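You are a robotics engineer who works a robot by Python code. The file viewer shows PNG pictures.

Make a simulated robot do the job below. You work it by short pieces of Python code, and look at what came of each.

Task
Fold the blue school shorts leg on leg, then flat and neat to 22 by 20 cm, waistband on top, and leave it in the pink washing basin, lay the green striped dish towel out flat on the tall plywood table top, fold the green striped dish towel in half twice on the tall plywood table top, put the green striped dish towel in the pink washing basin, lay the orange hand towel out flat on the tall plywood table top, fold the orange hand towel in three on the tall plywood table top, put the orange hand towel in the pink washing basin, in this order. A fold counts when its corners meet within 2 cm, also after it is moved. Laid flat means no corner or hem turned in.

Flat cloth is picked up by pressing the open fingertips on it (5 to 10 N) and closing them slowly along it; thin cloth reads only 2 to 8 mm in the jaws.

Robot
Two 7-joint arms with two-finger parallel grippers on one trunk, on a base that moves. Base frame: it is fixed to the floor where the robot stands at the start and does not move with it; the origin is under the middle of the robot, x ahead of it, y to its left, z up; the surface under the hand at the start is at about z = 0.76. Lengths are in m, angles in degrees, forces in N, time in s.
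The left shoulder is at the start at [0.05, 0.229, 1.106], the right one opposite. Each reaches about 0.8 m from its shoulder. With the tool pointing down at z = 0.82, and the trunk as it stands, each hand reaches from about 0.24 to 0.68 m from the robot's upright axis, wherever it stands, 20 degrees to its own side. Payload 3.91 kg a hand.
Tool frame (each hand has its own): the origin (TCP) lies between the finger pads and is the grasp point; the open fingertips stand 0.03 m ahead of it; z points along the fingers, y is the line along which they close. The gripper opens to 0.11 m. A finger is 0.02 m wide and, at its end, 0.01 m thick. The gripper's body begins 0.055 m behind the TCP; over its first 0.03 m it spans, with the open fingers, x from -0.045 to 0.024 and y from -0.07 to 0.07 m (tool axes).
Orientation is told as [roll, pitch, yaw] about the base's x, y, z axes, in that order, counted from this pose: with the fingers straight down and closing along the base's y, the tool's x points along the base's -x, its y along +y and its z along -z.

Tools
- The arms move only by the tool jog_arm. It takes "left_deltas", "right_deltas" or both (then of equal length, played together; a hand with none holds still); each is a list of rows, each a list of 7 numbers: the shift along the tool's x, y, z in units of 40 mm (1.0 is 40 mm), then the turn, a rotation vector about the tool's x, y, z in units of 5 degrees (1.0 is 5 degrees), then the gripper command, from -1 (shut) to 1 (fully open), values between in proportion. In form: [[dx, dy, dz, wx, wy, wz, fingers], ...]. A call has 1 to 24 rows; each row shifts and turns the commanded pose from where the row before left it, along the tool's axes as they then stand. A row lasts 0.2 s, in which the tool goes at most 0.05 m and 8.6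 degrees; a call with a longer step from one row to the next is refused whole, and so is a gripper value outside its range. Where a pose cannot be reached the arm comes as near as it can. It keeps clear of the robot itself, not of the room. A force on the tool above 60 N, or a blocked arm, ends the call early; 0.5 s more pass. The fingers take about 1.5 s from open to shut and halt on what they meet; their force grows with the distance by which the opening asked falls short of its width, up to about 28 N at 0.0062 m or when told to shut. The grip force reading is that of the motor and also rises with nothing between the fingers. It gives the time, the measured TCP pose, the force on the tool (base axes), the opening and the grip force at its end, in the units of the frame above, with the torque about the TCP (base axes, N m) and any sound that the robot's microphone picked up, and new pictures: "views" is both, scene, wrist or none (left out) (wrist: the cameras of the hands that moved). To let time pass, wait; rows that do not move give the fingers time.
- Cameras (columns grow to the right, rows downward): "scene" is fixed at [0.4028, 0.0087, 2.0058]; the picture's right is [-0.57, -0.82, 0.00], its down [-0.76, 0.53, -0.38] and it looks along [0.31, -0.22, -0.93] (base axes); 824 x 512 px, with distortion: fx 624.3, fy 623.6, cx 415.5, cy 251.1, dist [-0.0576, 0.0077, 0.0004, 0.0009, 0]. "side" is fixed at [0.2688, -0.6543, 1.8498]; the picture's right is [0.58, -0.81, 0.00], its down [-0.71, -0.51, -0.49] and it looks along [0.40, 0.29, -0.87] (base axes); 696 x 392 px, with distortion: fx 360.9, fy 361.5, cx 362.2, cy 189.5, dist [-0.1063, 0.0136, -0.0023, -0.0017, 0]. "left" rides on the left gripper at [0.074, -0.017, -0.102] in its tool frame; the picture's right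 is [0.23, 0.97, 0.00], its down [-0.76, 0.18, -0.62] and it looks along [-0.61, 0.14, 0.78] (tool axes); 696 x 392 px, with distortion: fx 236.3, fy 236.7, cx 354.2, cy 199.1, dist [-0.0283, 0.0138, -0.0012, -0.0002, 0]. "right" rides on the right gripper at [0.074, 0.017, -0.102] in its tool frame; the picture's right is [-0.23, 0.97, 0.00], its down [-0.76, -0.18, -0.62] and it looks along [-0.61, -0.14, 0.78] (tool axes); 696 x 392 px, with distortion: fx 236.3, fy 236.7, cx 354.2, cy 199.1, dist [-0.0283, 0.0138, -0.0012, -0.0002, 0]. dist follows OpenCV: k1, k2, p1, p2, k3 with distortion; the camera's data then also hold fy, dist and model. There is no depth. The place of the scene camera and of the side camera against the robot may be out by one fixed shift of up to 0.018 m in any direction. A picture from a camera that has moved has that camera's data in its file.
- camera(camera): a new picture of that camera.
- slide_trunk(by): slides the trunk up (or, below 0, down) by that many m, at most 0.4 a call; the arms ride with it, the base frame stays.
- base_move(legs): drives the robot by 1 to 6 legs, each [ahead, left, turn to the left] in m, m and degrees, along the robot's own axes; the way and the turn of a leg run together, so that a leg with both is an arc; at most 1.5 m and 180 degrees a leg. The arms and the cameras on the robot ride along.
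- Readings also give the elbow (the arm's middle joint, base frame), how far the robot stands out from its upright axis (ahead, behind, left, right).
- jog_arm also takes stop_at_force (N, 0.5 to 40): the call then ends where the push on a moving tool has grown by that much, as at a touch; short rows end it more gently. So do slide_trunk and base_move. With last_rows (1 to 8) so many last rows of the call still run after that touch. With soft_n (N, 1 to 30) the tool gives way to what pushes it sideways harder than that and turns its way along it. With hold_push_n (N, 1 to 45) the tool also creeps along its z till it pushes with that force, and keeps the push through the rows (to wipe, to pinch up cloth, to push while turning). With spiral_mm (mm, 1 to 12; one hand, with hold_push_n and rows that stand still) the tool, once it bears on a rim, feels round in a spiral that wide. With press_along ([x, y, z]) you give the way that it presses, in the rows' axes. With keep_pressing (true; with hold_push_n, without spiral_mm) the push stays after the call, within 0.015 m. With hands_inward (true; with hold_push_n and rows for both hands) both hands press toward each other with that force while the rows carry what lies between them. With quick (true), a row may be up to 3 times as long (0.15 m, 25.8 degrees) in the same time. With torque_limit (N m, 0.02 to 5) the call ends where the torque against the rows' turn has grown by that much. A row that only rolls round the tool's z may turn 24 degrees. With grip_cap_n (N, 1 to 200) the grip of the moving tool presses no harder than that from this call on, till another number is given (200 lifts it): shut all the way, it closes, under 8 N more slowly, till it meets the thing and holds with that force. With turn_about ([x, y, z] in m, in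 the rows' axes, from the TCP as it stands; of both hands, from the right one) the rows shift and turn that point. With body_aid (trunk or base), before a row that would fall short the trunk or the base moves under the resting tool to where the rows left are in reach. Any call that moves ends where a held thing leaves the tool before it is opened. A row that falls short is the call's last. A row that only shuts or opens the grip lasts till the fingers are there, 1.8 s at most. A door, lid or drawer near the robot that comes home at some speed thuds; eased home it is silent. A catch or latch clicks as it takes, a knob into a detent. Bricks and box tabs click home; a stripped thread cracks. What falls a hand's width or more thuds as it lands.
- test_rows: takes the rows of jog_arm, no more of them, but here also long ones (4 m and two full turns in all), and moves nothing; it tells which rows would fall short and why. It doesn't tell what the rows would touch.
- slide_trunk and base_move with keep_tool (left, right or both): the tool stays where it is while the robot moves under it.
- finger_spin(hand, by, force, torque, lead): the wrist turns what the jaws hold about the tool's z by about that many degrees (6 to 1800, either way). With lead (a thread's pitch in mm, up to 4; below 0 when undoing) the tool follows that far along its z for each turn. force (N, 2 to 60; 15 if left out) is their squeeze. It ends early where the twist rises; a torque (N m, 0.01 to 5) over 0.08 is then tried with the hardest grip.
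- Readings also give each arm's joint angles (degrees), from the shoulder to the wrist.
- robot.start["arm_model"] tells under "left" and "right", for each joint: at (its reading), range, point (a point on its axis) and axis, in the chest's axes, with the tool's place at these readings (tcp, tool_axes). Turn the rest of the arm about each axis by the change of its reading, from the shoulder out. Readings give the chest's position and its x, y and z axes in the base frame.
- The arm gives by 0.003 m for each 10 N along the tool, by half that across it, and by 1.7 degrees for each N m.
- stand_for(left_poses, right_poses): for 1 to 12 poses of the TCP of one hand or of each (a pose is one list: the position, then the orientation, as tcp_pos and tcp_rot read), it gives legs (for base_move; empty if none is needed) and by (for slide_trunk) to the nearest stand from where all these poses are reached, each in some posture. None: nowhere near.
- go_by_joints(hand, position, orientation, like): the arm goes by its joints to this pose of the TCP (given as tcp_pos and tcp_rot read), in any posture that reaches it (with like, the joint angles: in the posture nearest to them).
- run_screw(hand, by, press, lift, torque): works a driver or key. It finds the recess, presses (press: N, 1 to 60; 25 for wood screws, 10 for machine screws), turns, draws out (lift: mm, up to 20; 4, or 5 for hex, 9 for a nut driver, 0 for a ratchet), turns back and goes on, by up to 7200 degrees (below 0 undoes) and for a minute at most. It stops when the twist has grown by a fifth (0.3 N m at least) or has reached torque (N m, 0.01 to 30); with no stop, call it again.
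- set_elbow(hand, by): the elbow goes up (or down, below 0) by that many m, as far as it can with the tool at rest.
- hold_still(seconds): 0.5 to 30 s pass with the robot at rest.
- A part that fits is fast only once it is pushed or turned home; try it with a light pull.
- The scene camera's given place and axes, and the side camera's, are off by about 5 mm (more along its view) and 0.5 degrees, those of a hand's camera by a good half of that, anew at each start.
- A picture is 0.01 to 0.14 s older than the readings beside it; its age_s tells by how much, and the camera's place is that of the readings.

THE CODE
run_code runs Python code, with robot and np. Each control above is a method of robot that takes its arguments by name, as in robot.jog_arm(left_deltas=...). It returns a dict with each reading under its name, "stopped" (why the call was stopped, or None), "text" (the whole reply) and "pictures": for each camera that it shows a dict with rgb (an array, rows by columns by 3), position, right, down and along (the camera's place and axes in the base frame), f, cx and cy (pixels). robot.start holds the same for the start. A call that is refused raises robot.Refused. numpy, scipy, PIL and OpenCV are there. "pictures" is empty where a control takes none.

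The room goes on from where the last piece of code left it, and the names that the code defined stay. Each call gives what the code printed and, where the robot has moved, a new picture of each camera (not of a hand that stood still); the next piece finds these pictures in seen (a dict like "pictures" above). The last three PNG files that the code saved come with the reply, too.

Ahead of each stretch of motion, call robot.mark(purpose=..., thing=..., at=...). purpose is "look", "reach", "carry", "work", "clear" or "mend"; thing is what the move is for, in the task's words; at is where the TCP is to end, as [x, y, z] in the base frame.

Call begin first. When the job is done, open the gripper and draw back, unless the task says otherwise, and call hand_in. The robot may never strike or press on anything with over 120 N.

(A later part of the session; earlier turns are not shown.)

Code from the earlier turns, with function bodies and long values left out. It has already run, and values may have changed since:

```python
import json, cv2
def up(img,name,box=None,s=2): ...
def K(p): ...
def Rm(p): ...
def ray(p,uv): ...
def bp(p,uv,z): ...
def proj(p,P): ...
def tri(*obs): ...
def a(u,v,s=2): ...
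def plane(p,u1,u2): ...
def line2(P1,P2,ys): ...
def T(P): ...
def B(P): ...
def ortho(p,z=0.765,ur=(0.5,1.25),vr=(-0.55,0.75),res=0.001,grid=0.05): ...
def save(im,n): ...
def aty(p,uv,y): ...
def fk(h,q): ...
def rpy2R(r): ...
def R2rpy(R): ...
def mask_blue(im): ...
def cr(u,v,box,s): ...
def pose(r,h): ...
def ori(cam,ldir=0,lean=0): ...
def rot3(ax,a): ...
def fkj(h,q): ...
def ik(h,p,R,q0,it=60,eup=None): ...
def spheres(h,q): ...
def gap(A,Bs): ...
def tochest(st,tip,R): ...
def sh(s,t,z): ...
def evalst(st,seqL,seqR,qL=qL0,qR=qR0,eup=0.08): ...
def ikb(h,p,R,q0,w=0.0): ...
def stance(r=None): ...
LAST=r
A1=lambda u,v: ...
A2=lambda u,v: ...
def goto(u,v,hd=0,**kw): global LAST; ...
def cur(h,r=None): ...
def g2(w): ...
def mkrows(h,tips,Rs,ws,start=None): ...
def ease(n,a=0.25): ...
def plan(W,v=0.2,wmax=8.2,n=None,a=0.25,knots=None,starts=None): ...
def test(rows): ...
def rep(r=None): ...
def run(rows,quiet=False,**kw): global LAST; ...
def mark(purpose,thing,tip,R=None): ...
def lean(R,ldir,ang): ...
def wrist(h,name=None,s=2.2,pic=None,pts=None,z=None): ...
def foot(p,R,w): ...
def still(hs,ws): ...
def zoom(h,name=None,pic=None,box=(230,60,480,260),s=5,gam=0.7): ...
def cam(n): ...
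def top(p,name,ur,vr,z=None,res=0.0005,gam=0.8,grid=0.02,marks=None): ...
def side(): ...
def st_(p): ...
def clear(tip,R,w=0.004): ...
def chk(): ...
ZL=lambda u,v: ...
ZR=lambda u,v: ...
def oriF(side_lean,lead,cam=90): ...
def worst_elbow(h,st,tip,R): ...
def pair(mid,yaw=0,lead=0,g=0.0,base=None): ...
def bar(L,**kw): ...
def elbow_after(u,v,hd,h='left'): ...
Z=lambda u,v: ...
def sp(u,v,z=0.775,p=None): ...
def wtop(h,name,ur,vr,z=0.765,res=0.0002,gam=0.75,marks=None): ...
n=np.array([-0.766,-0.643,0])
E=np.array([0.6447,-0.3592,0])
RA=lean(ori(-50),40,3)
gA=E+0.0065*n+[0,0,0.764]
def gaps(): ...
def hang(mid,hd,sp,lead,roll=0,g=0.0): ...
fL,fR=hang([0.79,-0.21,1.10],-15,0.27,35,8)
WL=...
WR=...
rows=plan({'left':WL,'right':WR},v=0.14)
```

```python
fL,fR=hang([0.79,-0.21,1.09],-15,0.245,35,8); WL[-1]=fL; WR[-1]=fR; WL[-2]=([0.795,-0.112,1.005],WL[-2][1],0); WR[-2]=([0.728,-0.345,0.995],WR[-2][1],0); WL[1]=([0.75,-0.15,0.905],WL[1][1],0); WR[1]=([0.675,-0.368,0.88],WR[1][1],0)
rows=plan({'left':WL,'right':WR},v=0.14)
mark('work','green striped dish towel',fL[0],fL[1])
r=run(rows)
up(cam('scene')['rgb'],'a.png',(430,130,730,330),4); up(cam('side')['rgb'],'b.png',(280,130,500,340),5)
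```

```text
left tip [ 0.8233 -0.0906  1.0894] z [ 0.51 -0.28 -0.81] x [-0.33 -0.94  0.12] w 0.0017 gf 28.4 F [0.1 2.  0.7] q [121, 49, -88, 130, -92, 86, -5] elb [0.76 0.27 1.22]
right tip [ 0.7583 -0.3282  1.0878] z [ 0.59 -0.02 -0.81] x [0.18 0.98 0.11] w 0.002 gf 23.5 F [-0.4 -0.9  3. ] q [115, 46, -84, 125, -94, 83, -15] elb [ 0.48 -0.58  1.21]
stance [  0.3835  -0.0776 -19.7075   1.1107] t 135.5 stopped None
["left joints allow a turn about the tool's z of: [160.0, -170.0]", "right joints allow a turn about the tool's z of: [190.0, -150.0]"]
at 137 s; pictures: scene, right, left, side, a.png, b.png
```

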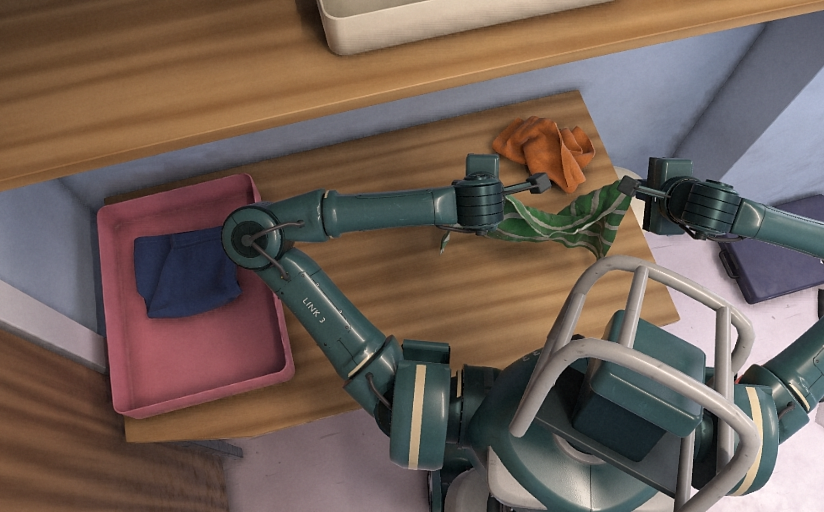

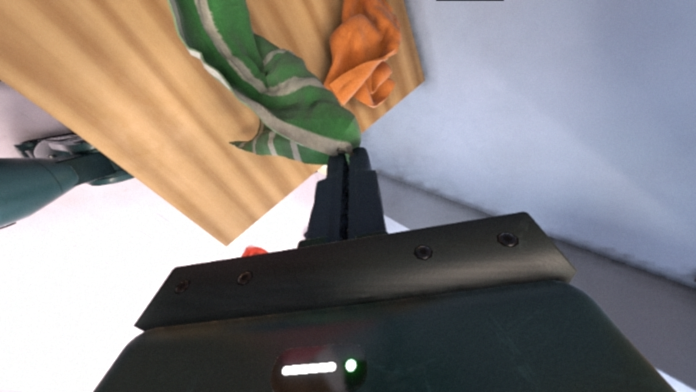

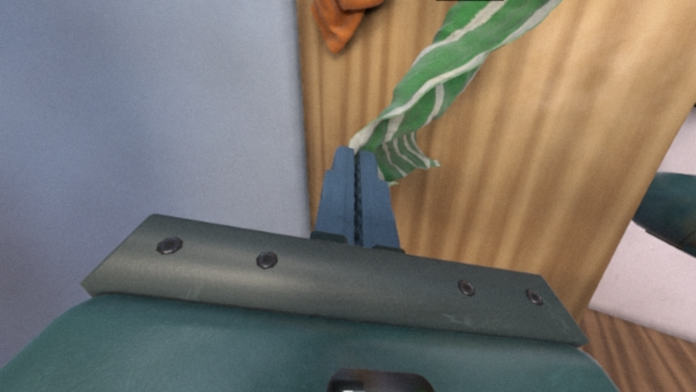

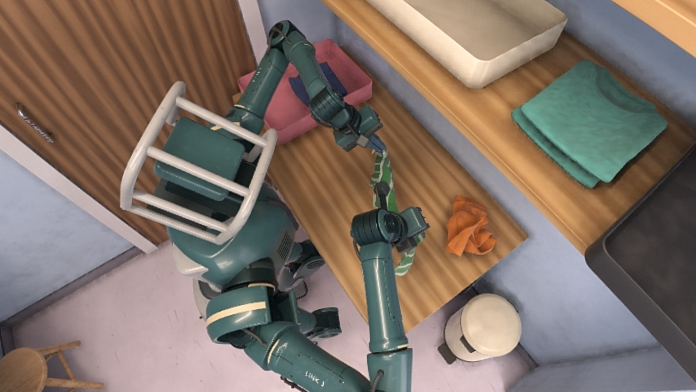

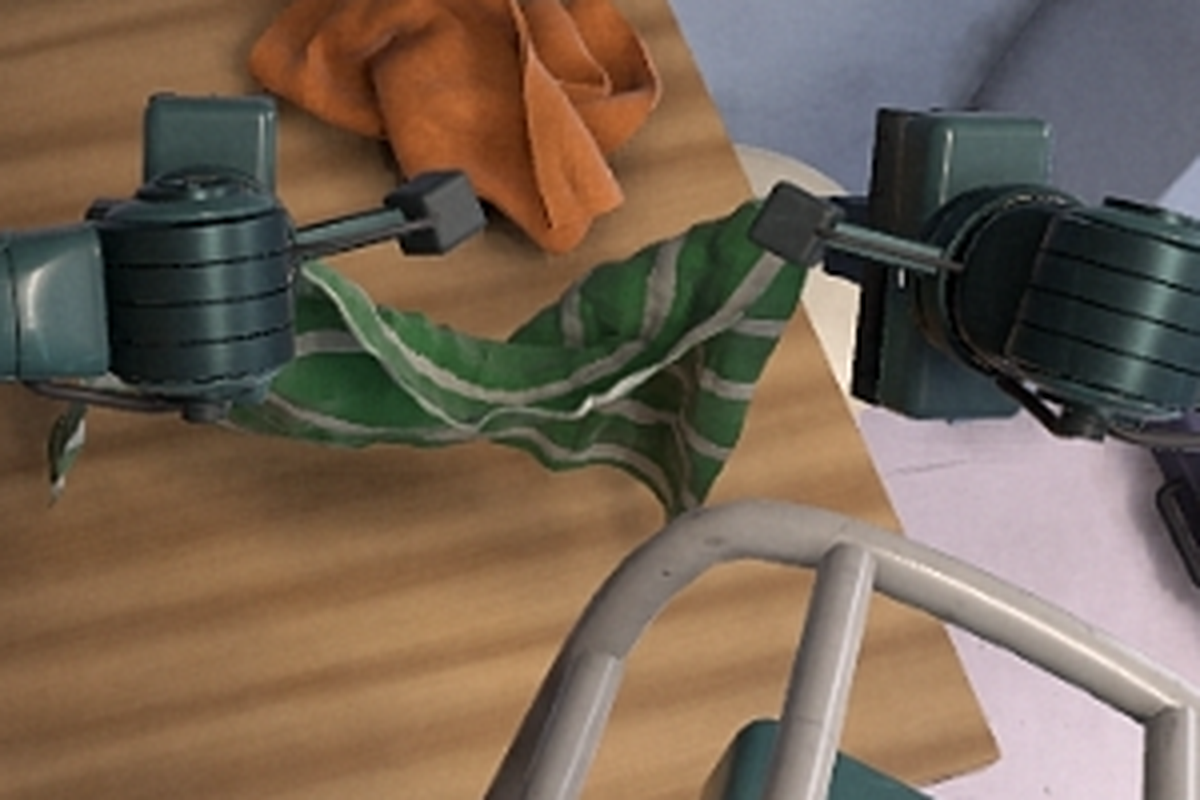

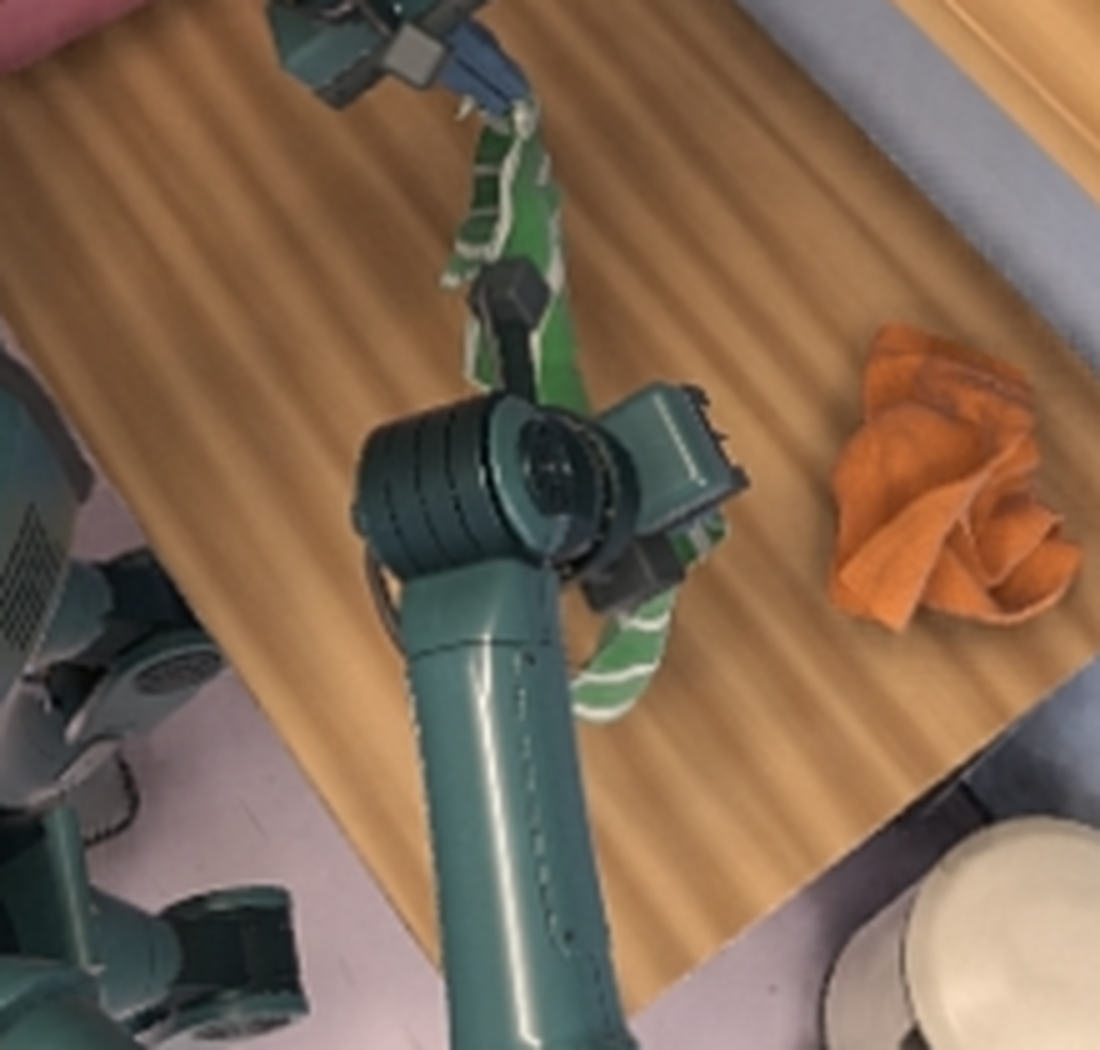

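```python
def curve3d(p1,c1,p2,c2):
    c2=np.array(c2,float); d=np.r_[0,np.cumsum(np.linalg.norm(np.diff(c2,axis=0),axis=1))]; s=np.linspace(0,d[-1],200)
    C2=np.stack([np.interp(s,d,c2[:,0]),np.interp(s,d,c2[:,1])],1); out=[]
    for uv in c1:
        best=min((tri((p1,uv),(p2,q)) for q in C2),key=lambda x:x[1][0]); out.append(np.r_[T(best[0]),best[1][0]])
    return np.array(out)
s1=seen['scene']; A1=lambda u,v: cr(u,v,(430,130),4)
edge=[A1(*p) for p in [(305,262),(335,290),(360,340),(400,380),(440,418),(470,428),(505,410),(545,410),(585,408),(630,378),(680,350),(730,305),(775,262)]]
print(curve3d(seen['left'],[(375,122),(400,108),(425,88),(450,74),(485,57),(520,33),(550,8)],s1,edge))
print(curve3d(seen['right'],[(320,145),(280,128),(245,100),(215,72),(190,48),(175,15)],s1,edge))
X,e=tri((s1,A1(52,500)),(seen['left'],(440,166))); print('D',T(X),e)
zoom('left',pic=seen['left'],box=(300,0,580,200),s=4,gam=0.8); zoom('right',pic=seen['right'],box=(140,0,420,200),s=4,gam=0.6)
```

```text
[[ 0.7942 -0.1168  1.108   0.0054]
 [ 0.7976 -0.1237  1.0833  0.0002]
 [ 0.7889 -0.1343  1.0711  0.0001]
 [ 0.7814 -0.1433  1.0476  0.    ]
 [ 0.7644 -0.1522  1.0406  0.    ]
 [ 0.7497 -0.1646  1.03    0.0001]
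 [ 0.7385 -0.1761  1.0225  0.    ]]
[[ 0.7522 -0.3133  1.0668  0.    ]
 [ 0.7279 -0.2799  1.1128  0.    ]
 [ 0.7315 -0.2687  1.0553  0.    ]
 [ 0.7287 -0.2498  1.0461  0.    ]
 [ 0.7282 -0.233   1.0254  0.0001]
 [ 0.7332 -0.2174  1.0221  0.0001]]
D [ 0.8267 -0.0318  0.8135] [0.0009, 0.0009]
at 137 s; pictures: left.png, right.png
```

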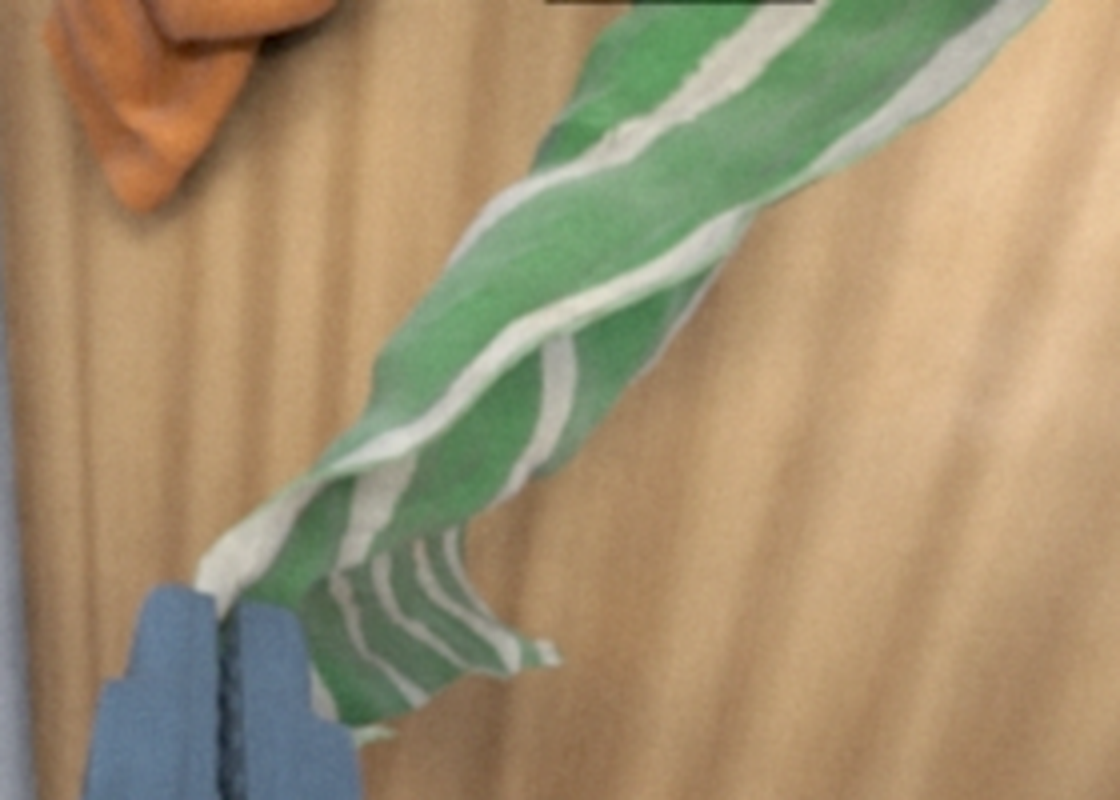

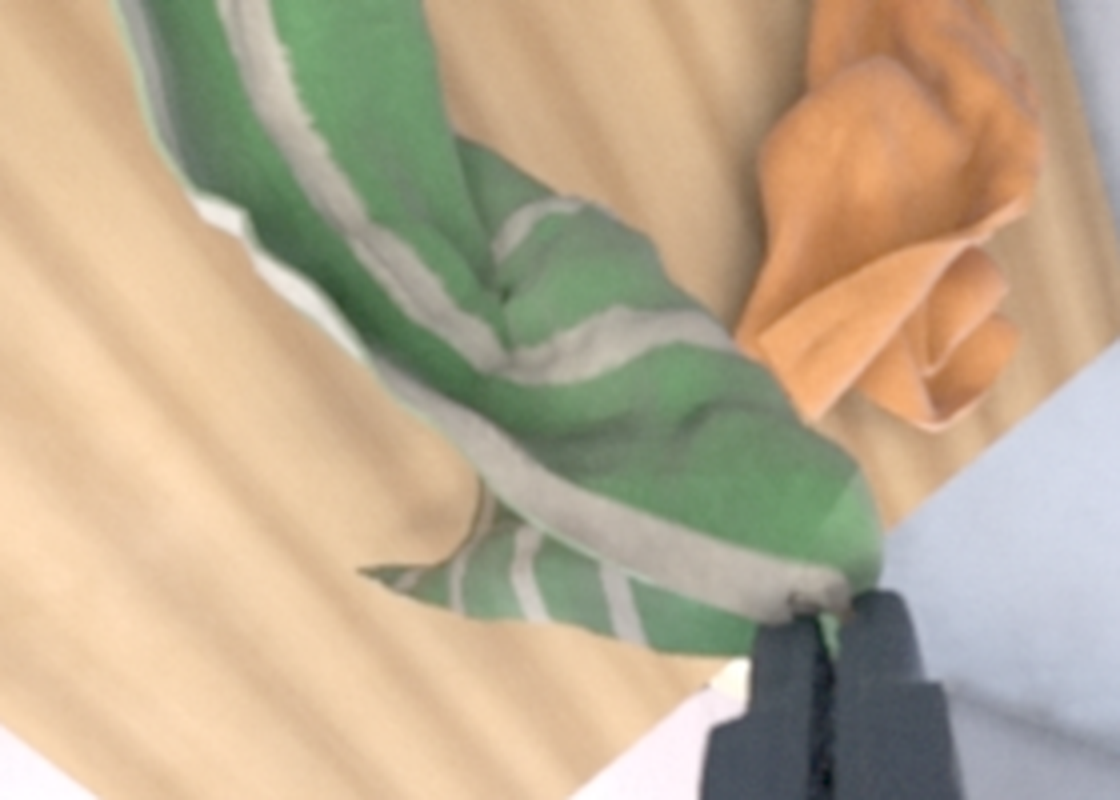

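```python
mark('carry','green striped dish towel',[1.05,0.19,1.06])
r=goto(0.365,0.03,0)
fL,fR=hang([1.03,0.04,1.075],0,0.30,48,10)
rows=plan({'left':[fL],'right':[fR]},v=0.12); test(rows); chk()
r=run(rows)
up(cam('scene')['rgb'],'a.png',(230,80,530,280),4); zoom('left',box=(250,0,560,220),s=4,gam=0.7); zoom('right',box=(140,0,450,220),s=4,gam=0.6)
```

```text
base [-0.037  0.103] 19.7 -> [ 0.3645  0.0307 -0.1531  1.1109] None
11 rows: every row is in reach
left body over table 0.314 to basin 0.235 top 1.324
right body over table 0.314 to basin 0.451 top 1.323
left tip [1.0304 0.1895 1.074 ] z [ 0.73 -0.17 -0.66] x [-0.13 -0.98  0.12] w 0.0017 gf 27.8 F [-1.2  2.3  0.8] q [105, 39, -93, 88, -109, 58, -38] elb [0.66 0.44 1.18]
right tip [ 1.0297 -0.1096  1.0743] z [ 0.73  0.18 -0.66] x [-0.13  0.98  0.12] w 0.002 gf 23.5 F [-1.  -1.1  4.1] q [103, 36, -89, 87, -112, 61, -37] elb [ 0.67 -0.37  1.17]
stance [ 0.3645  0.0306 -0.1477  1.1111] t 142.9 stopped None
["left joints allow a turn about the tool's z of: [130.0, -220.0]", "right joints allow a turn about the tool's z of: [240.0, -140.0]"]
at 145 s; pictures: scene, right, left, side, a.png, left.png, right.png
```

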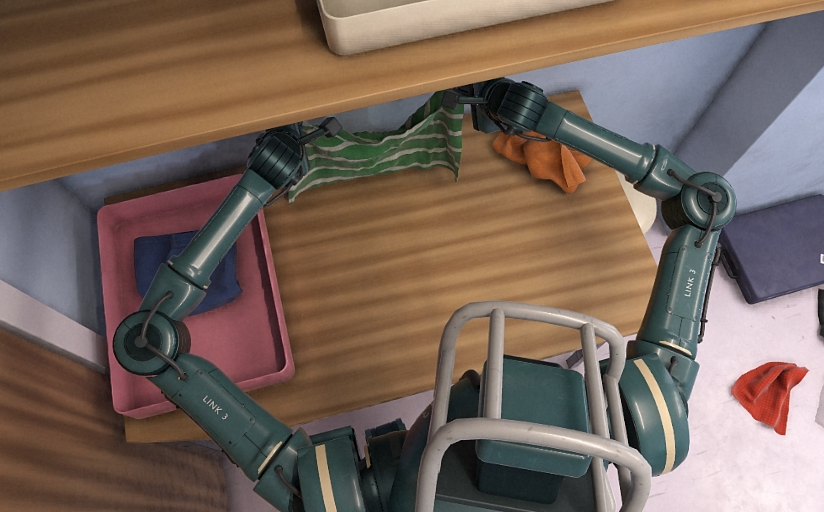

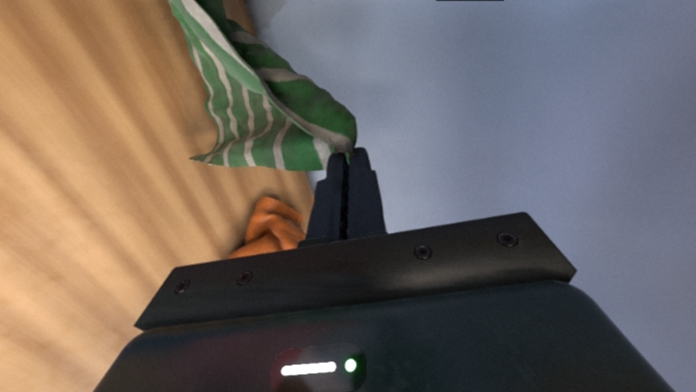

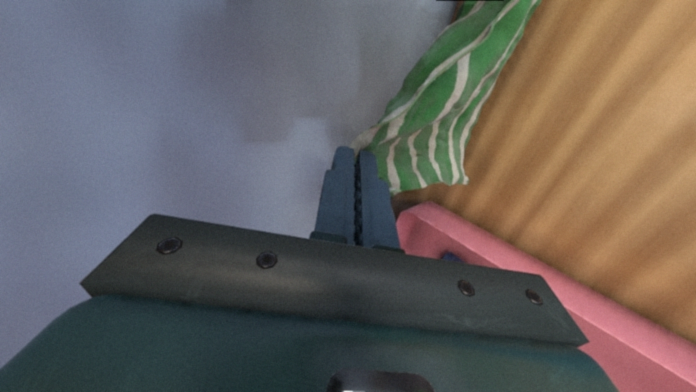

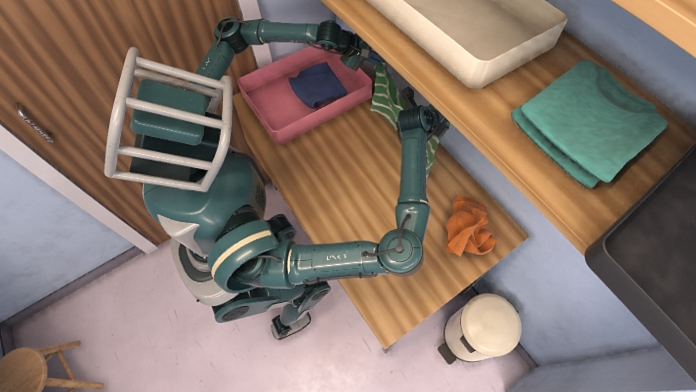

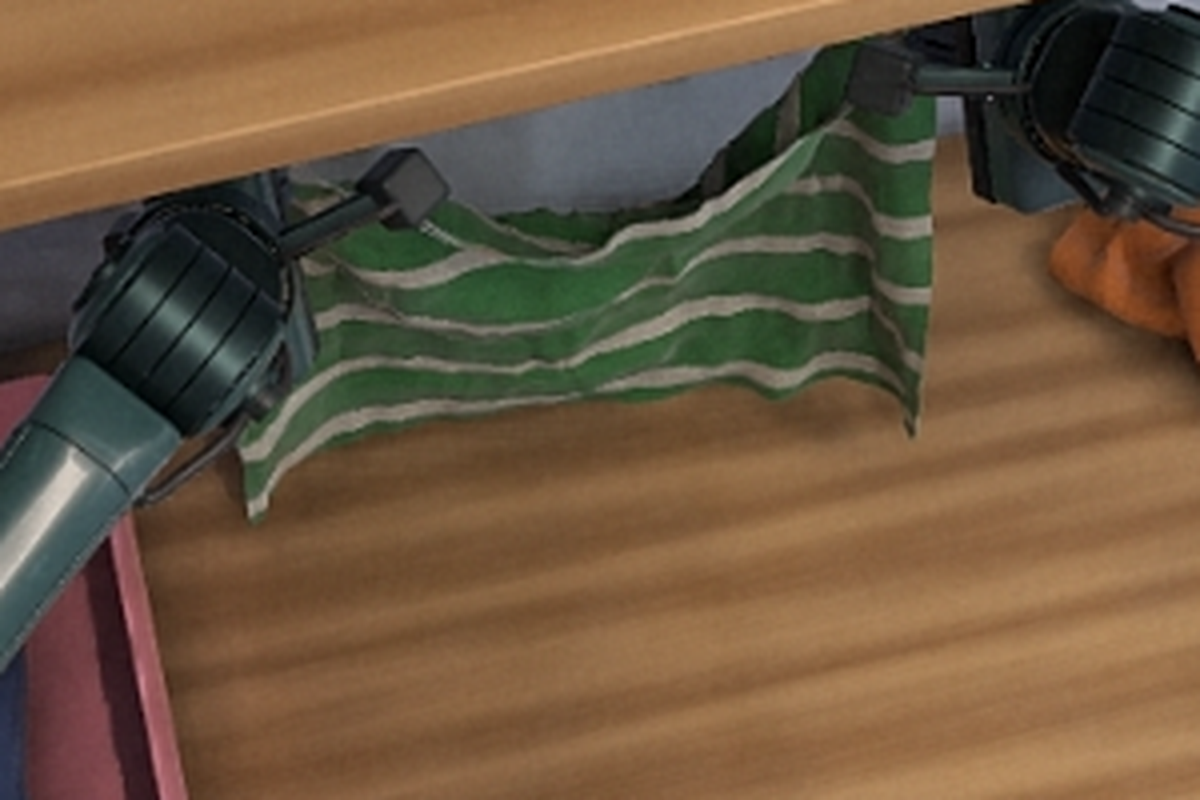

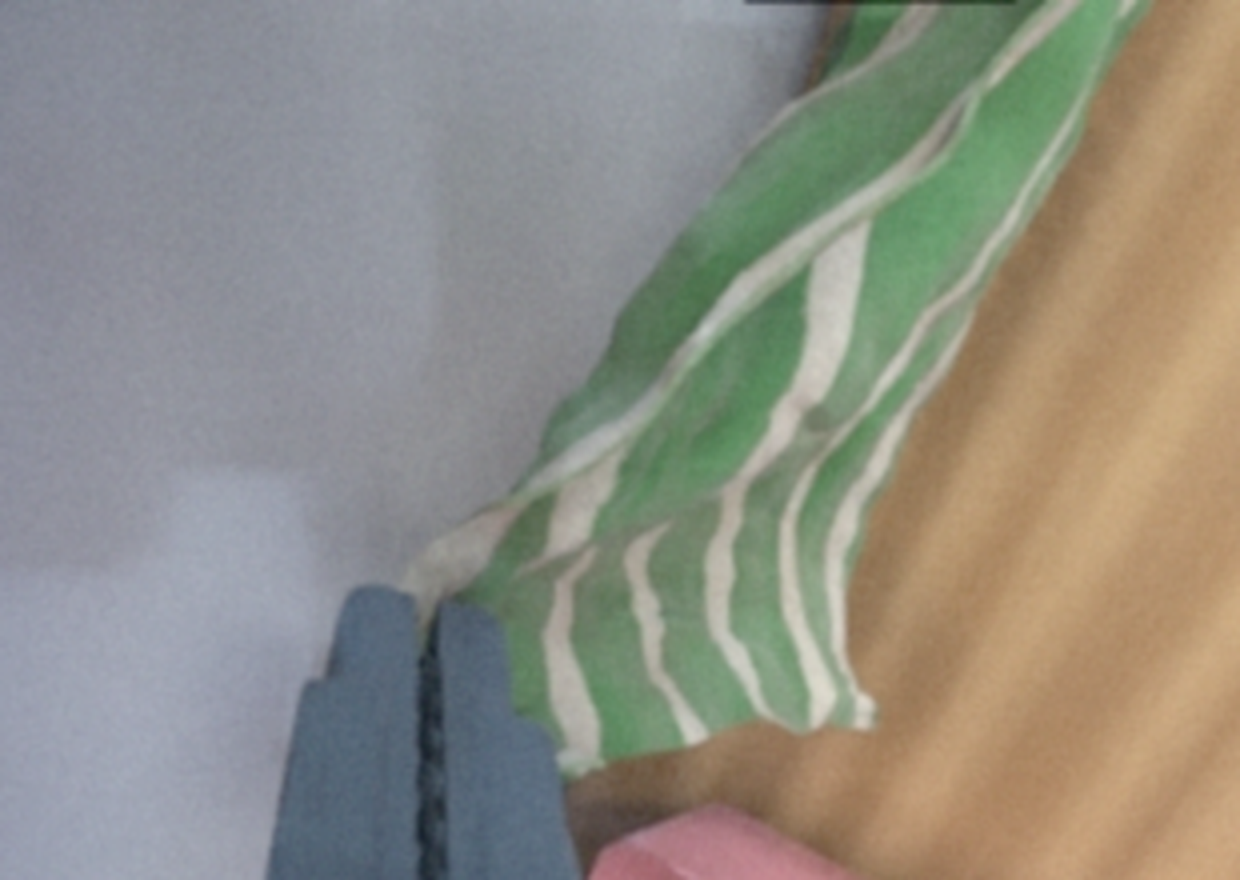

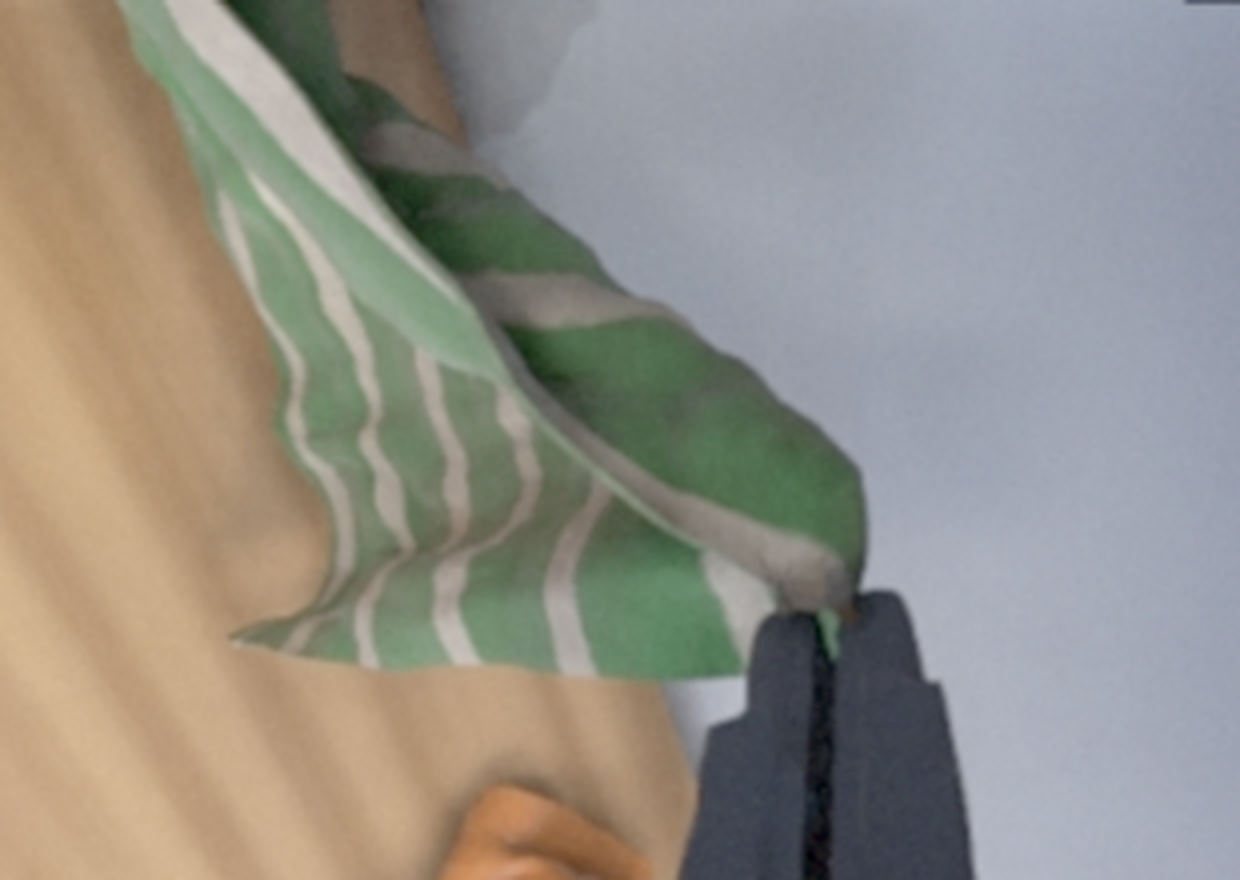

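```python
fL,fR=hang([1.03,0.04,1.075],0,0.385,48,10)
rows=plan({'left':[fL],'right':[fR]},n=14,a=0)
mark('work','green striped dish towel',fL[0],fL[1])
r=run(rows,stop_at_force=1.5); print(np.linalg.norm(cur('left')[0]-cur('right')[0]))
up(cam('scene')['rgb'],'a.png',(230,60,530,260),4); zoom('left',box=(250,0,560,220),s=4,gam=0.7); zoom('right',box=(140,0,450,220),s=4,gam=0.6)
```

```text
left tip [1.0295 0.2219 1.0752] z [ 0.73 -0.17 -0.66] x [-0.13 -0.98  0.12] w 0.0017 gf 27.9 F [-0.6  1.6  0.7] q [105, 43, -92, 88, -108, 58, -42] elb [0.65 0.46 1.17]
right tip [ 1.03   -0.142   1.0754] z [ 0.73  0.18 -0.66] x [-0.13  0.98  0.12] w 0.002 gf 23.8 F [-0.6 -0.4  4.2] q [102, 41, -88, 88, -110, 60, -41] elb [ 0.66 -0.39  1.16]
stance [ 0.3645  0.0307 -0.1477  1.1111] t 148.9 stopped stopped in row 13 (left hand): the force on the tool changed by as much as was asked; the commanded pose now lies on the row's line, as far along as the tool got
["left joints allow a turn about the tool's z of: [130.0, -220.0]", "right joints allow a turn about the tool's z of: [250.0, -130.0]", "stopped in row 13 (left hand): the force on the tool changed by as much as was asked; the commanded pose now lies on the row's line, as far along as the tool got"]
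0.3639294251732683
at 150 s; pictures: scene, right, left, side, a.png, left.png, right.png
```

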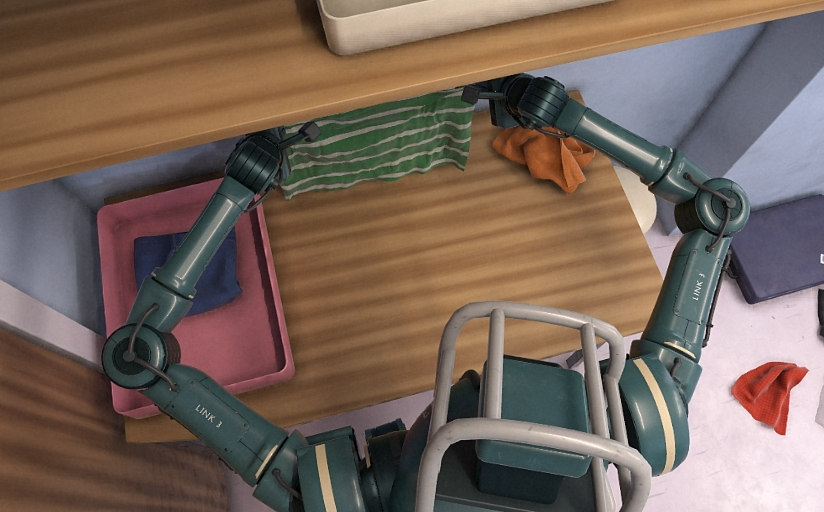

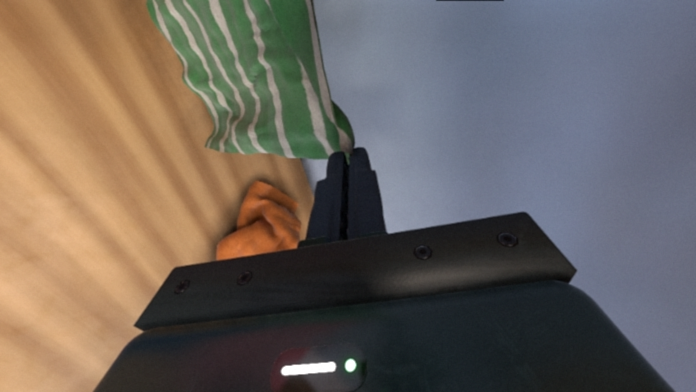

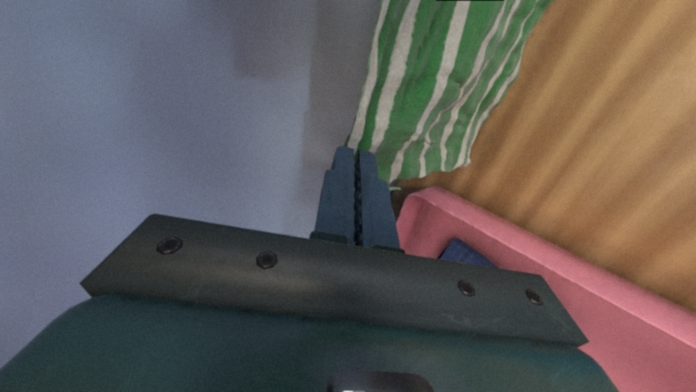

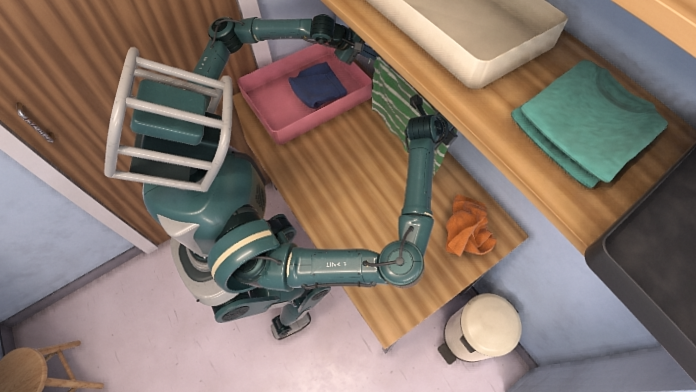

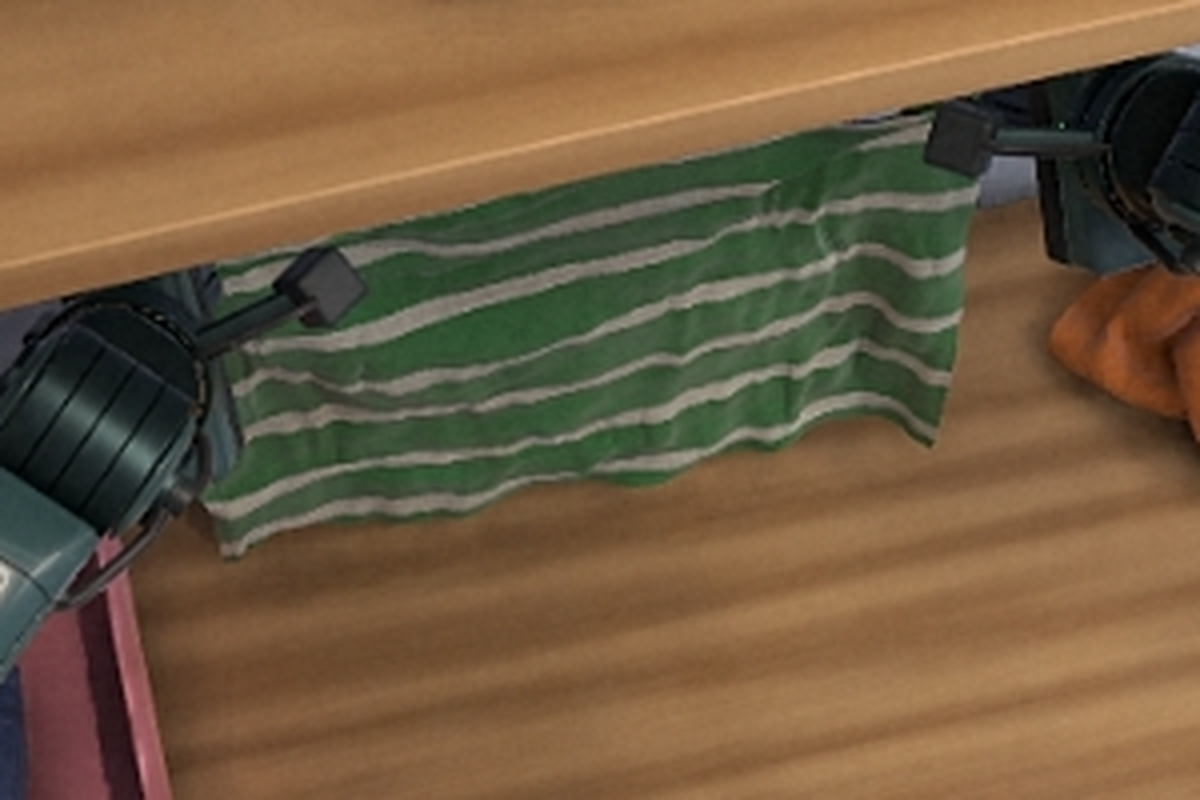

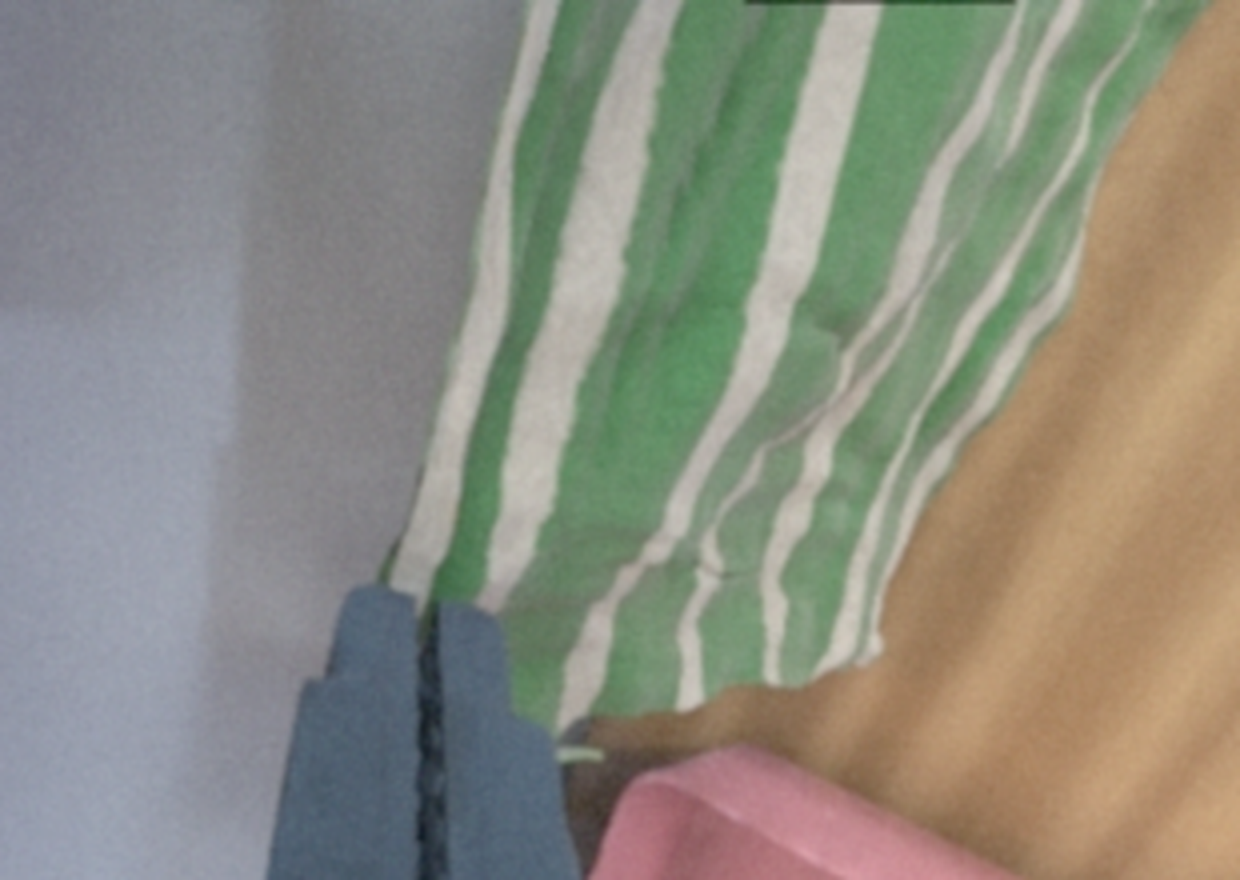

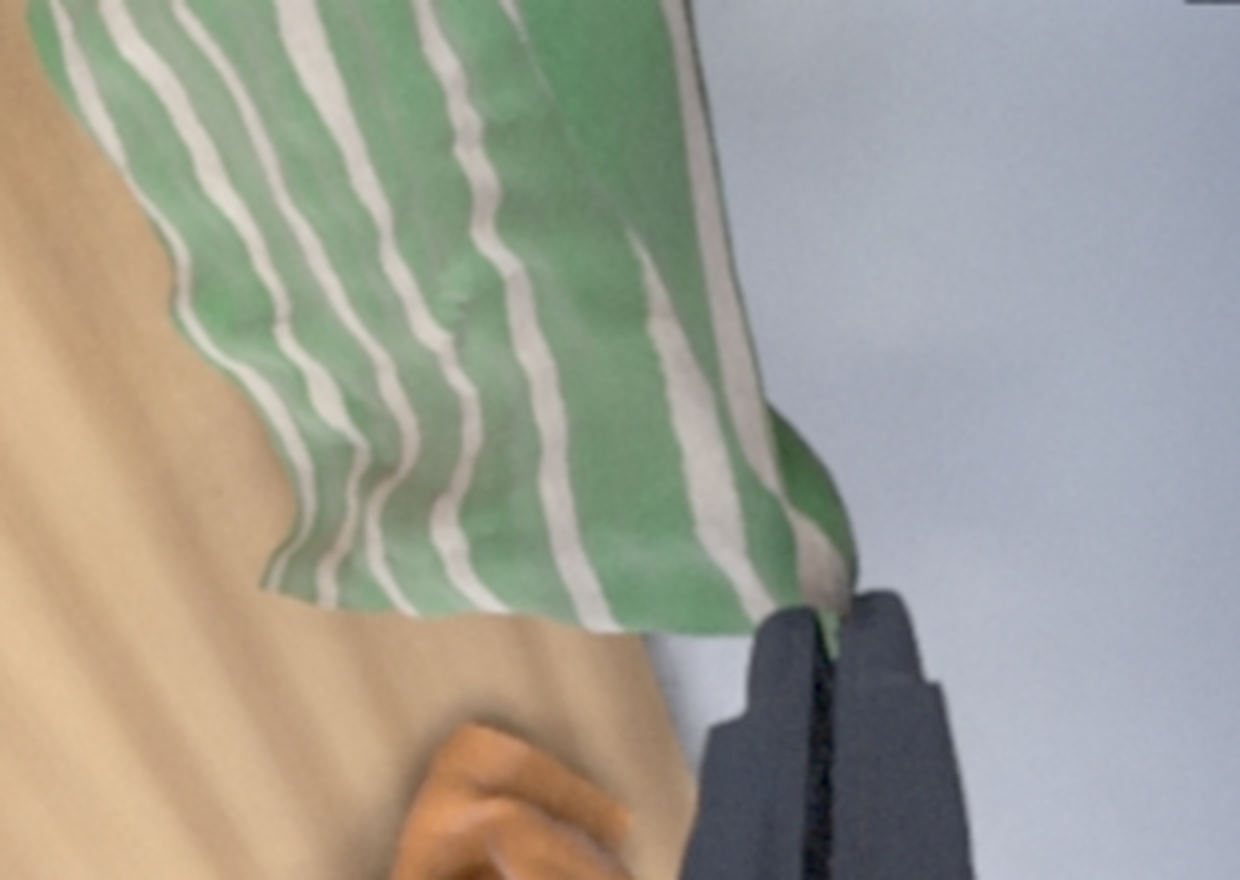

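```python
print(cur('left'), cur('right'), stance())
```

```text
(array([1.0295, 0.2219, 1.0752]), array([[-0.1261, -0.6687,  0.7328],
       [-0.9847, -0.0051, -0.1741],
       [ 0.1201, -0.7435, -0.6578]])) (array([ 1.03  , -0.142 ,  1.0754]), array([[-0.1313,  0.67  ,  0.7307],
       [ 0.984 , -0.0012,  0.178 ],
       [ 0.1201,  0.7424, -0.6591]])) (array([ 0.3645,  0.0307, -0.1477,  1.1111]), array([0.3652, 0.0318, 0.2   ]))
at 150 s; pictures: none, as the robot has not moved
```

```python
sc=cam('scene'); sd=side(); pl=cam('left'); pr=cam('right')
up(sc['rgb'],'a.png',(150,0,750,450),2)
up(sd['rgb'],'b.png',(100,0,600,350),2.5)
im=np.vstack([pl['rgb'],pr['rgb']]); save(cv2.resize(im,None,fx=1.6,fy=1.6,interpolation=cv2.INTER_CUBIC),'c.png')
rep()
```

```text
left tip [1.0295 0.2219 1.0752] z [ 0.73 -0.17 -0.66] x [-0.13 -0.98  0.12] w 0.0017 gf 27.9 F [-0.6  1.6  0.7] q [105, 43, -92, 88, -108, 58, -42] elb [0.65 0.46 1.17]
right tip [ 1.03   -0.142   1.0754] z [ 0.73  0.18 -0.66] x [-0.13  0.98  0.12] w 0.002 gf 23.8 F [-0.6 -0.4  4.2] q [102, 41, -88, 88, -110, 60, -41] elb [ 0.66 -0.39  1.16]
stance [ 0.3645  0.0307 -0.1477  1.1111] t 148.9 stopped stopped in row 13 (left hand): the force on the tool changed by as much as was asked; the commanded pose now lies on the row's line, as far along as the tool got
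["left joints allow a turn about the tool's z of: [130.0, -220.0]", "right joints allow a turn about the tool's z of: [250.0, -130.0]", "stopped in row 13 (left hand): the force on the tool changed by as much as was asked; the commanded pose now lies on the row's line, as far along as the tool got"]
at 150 s; pictures: a.png, b.png, c.png
```

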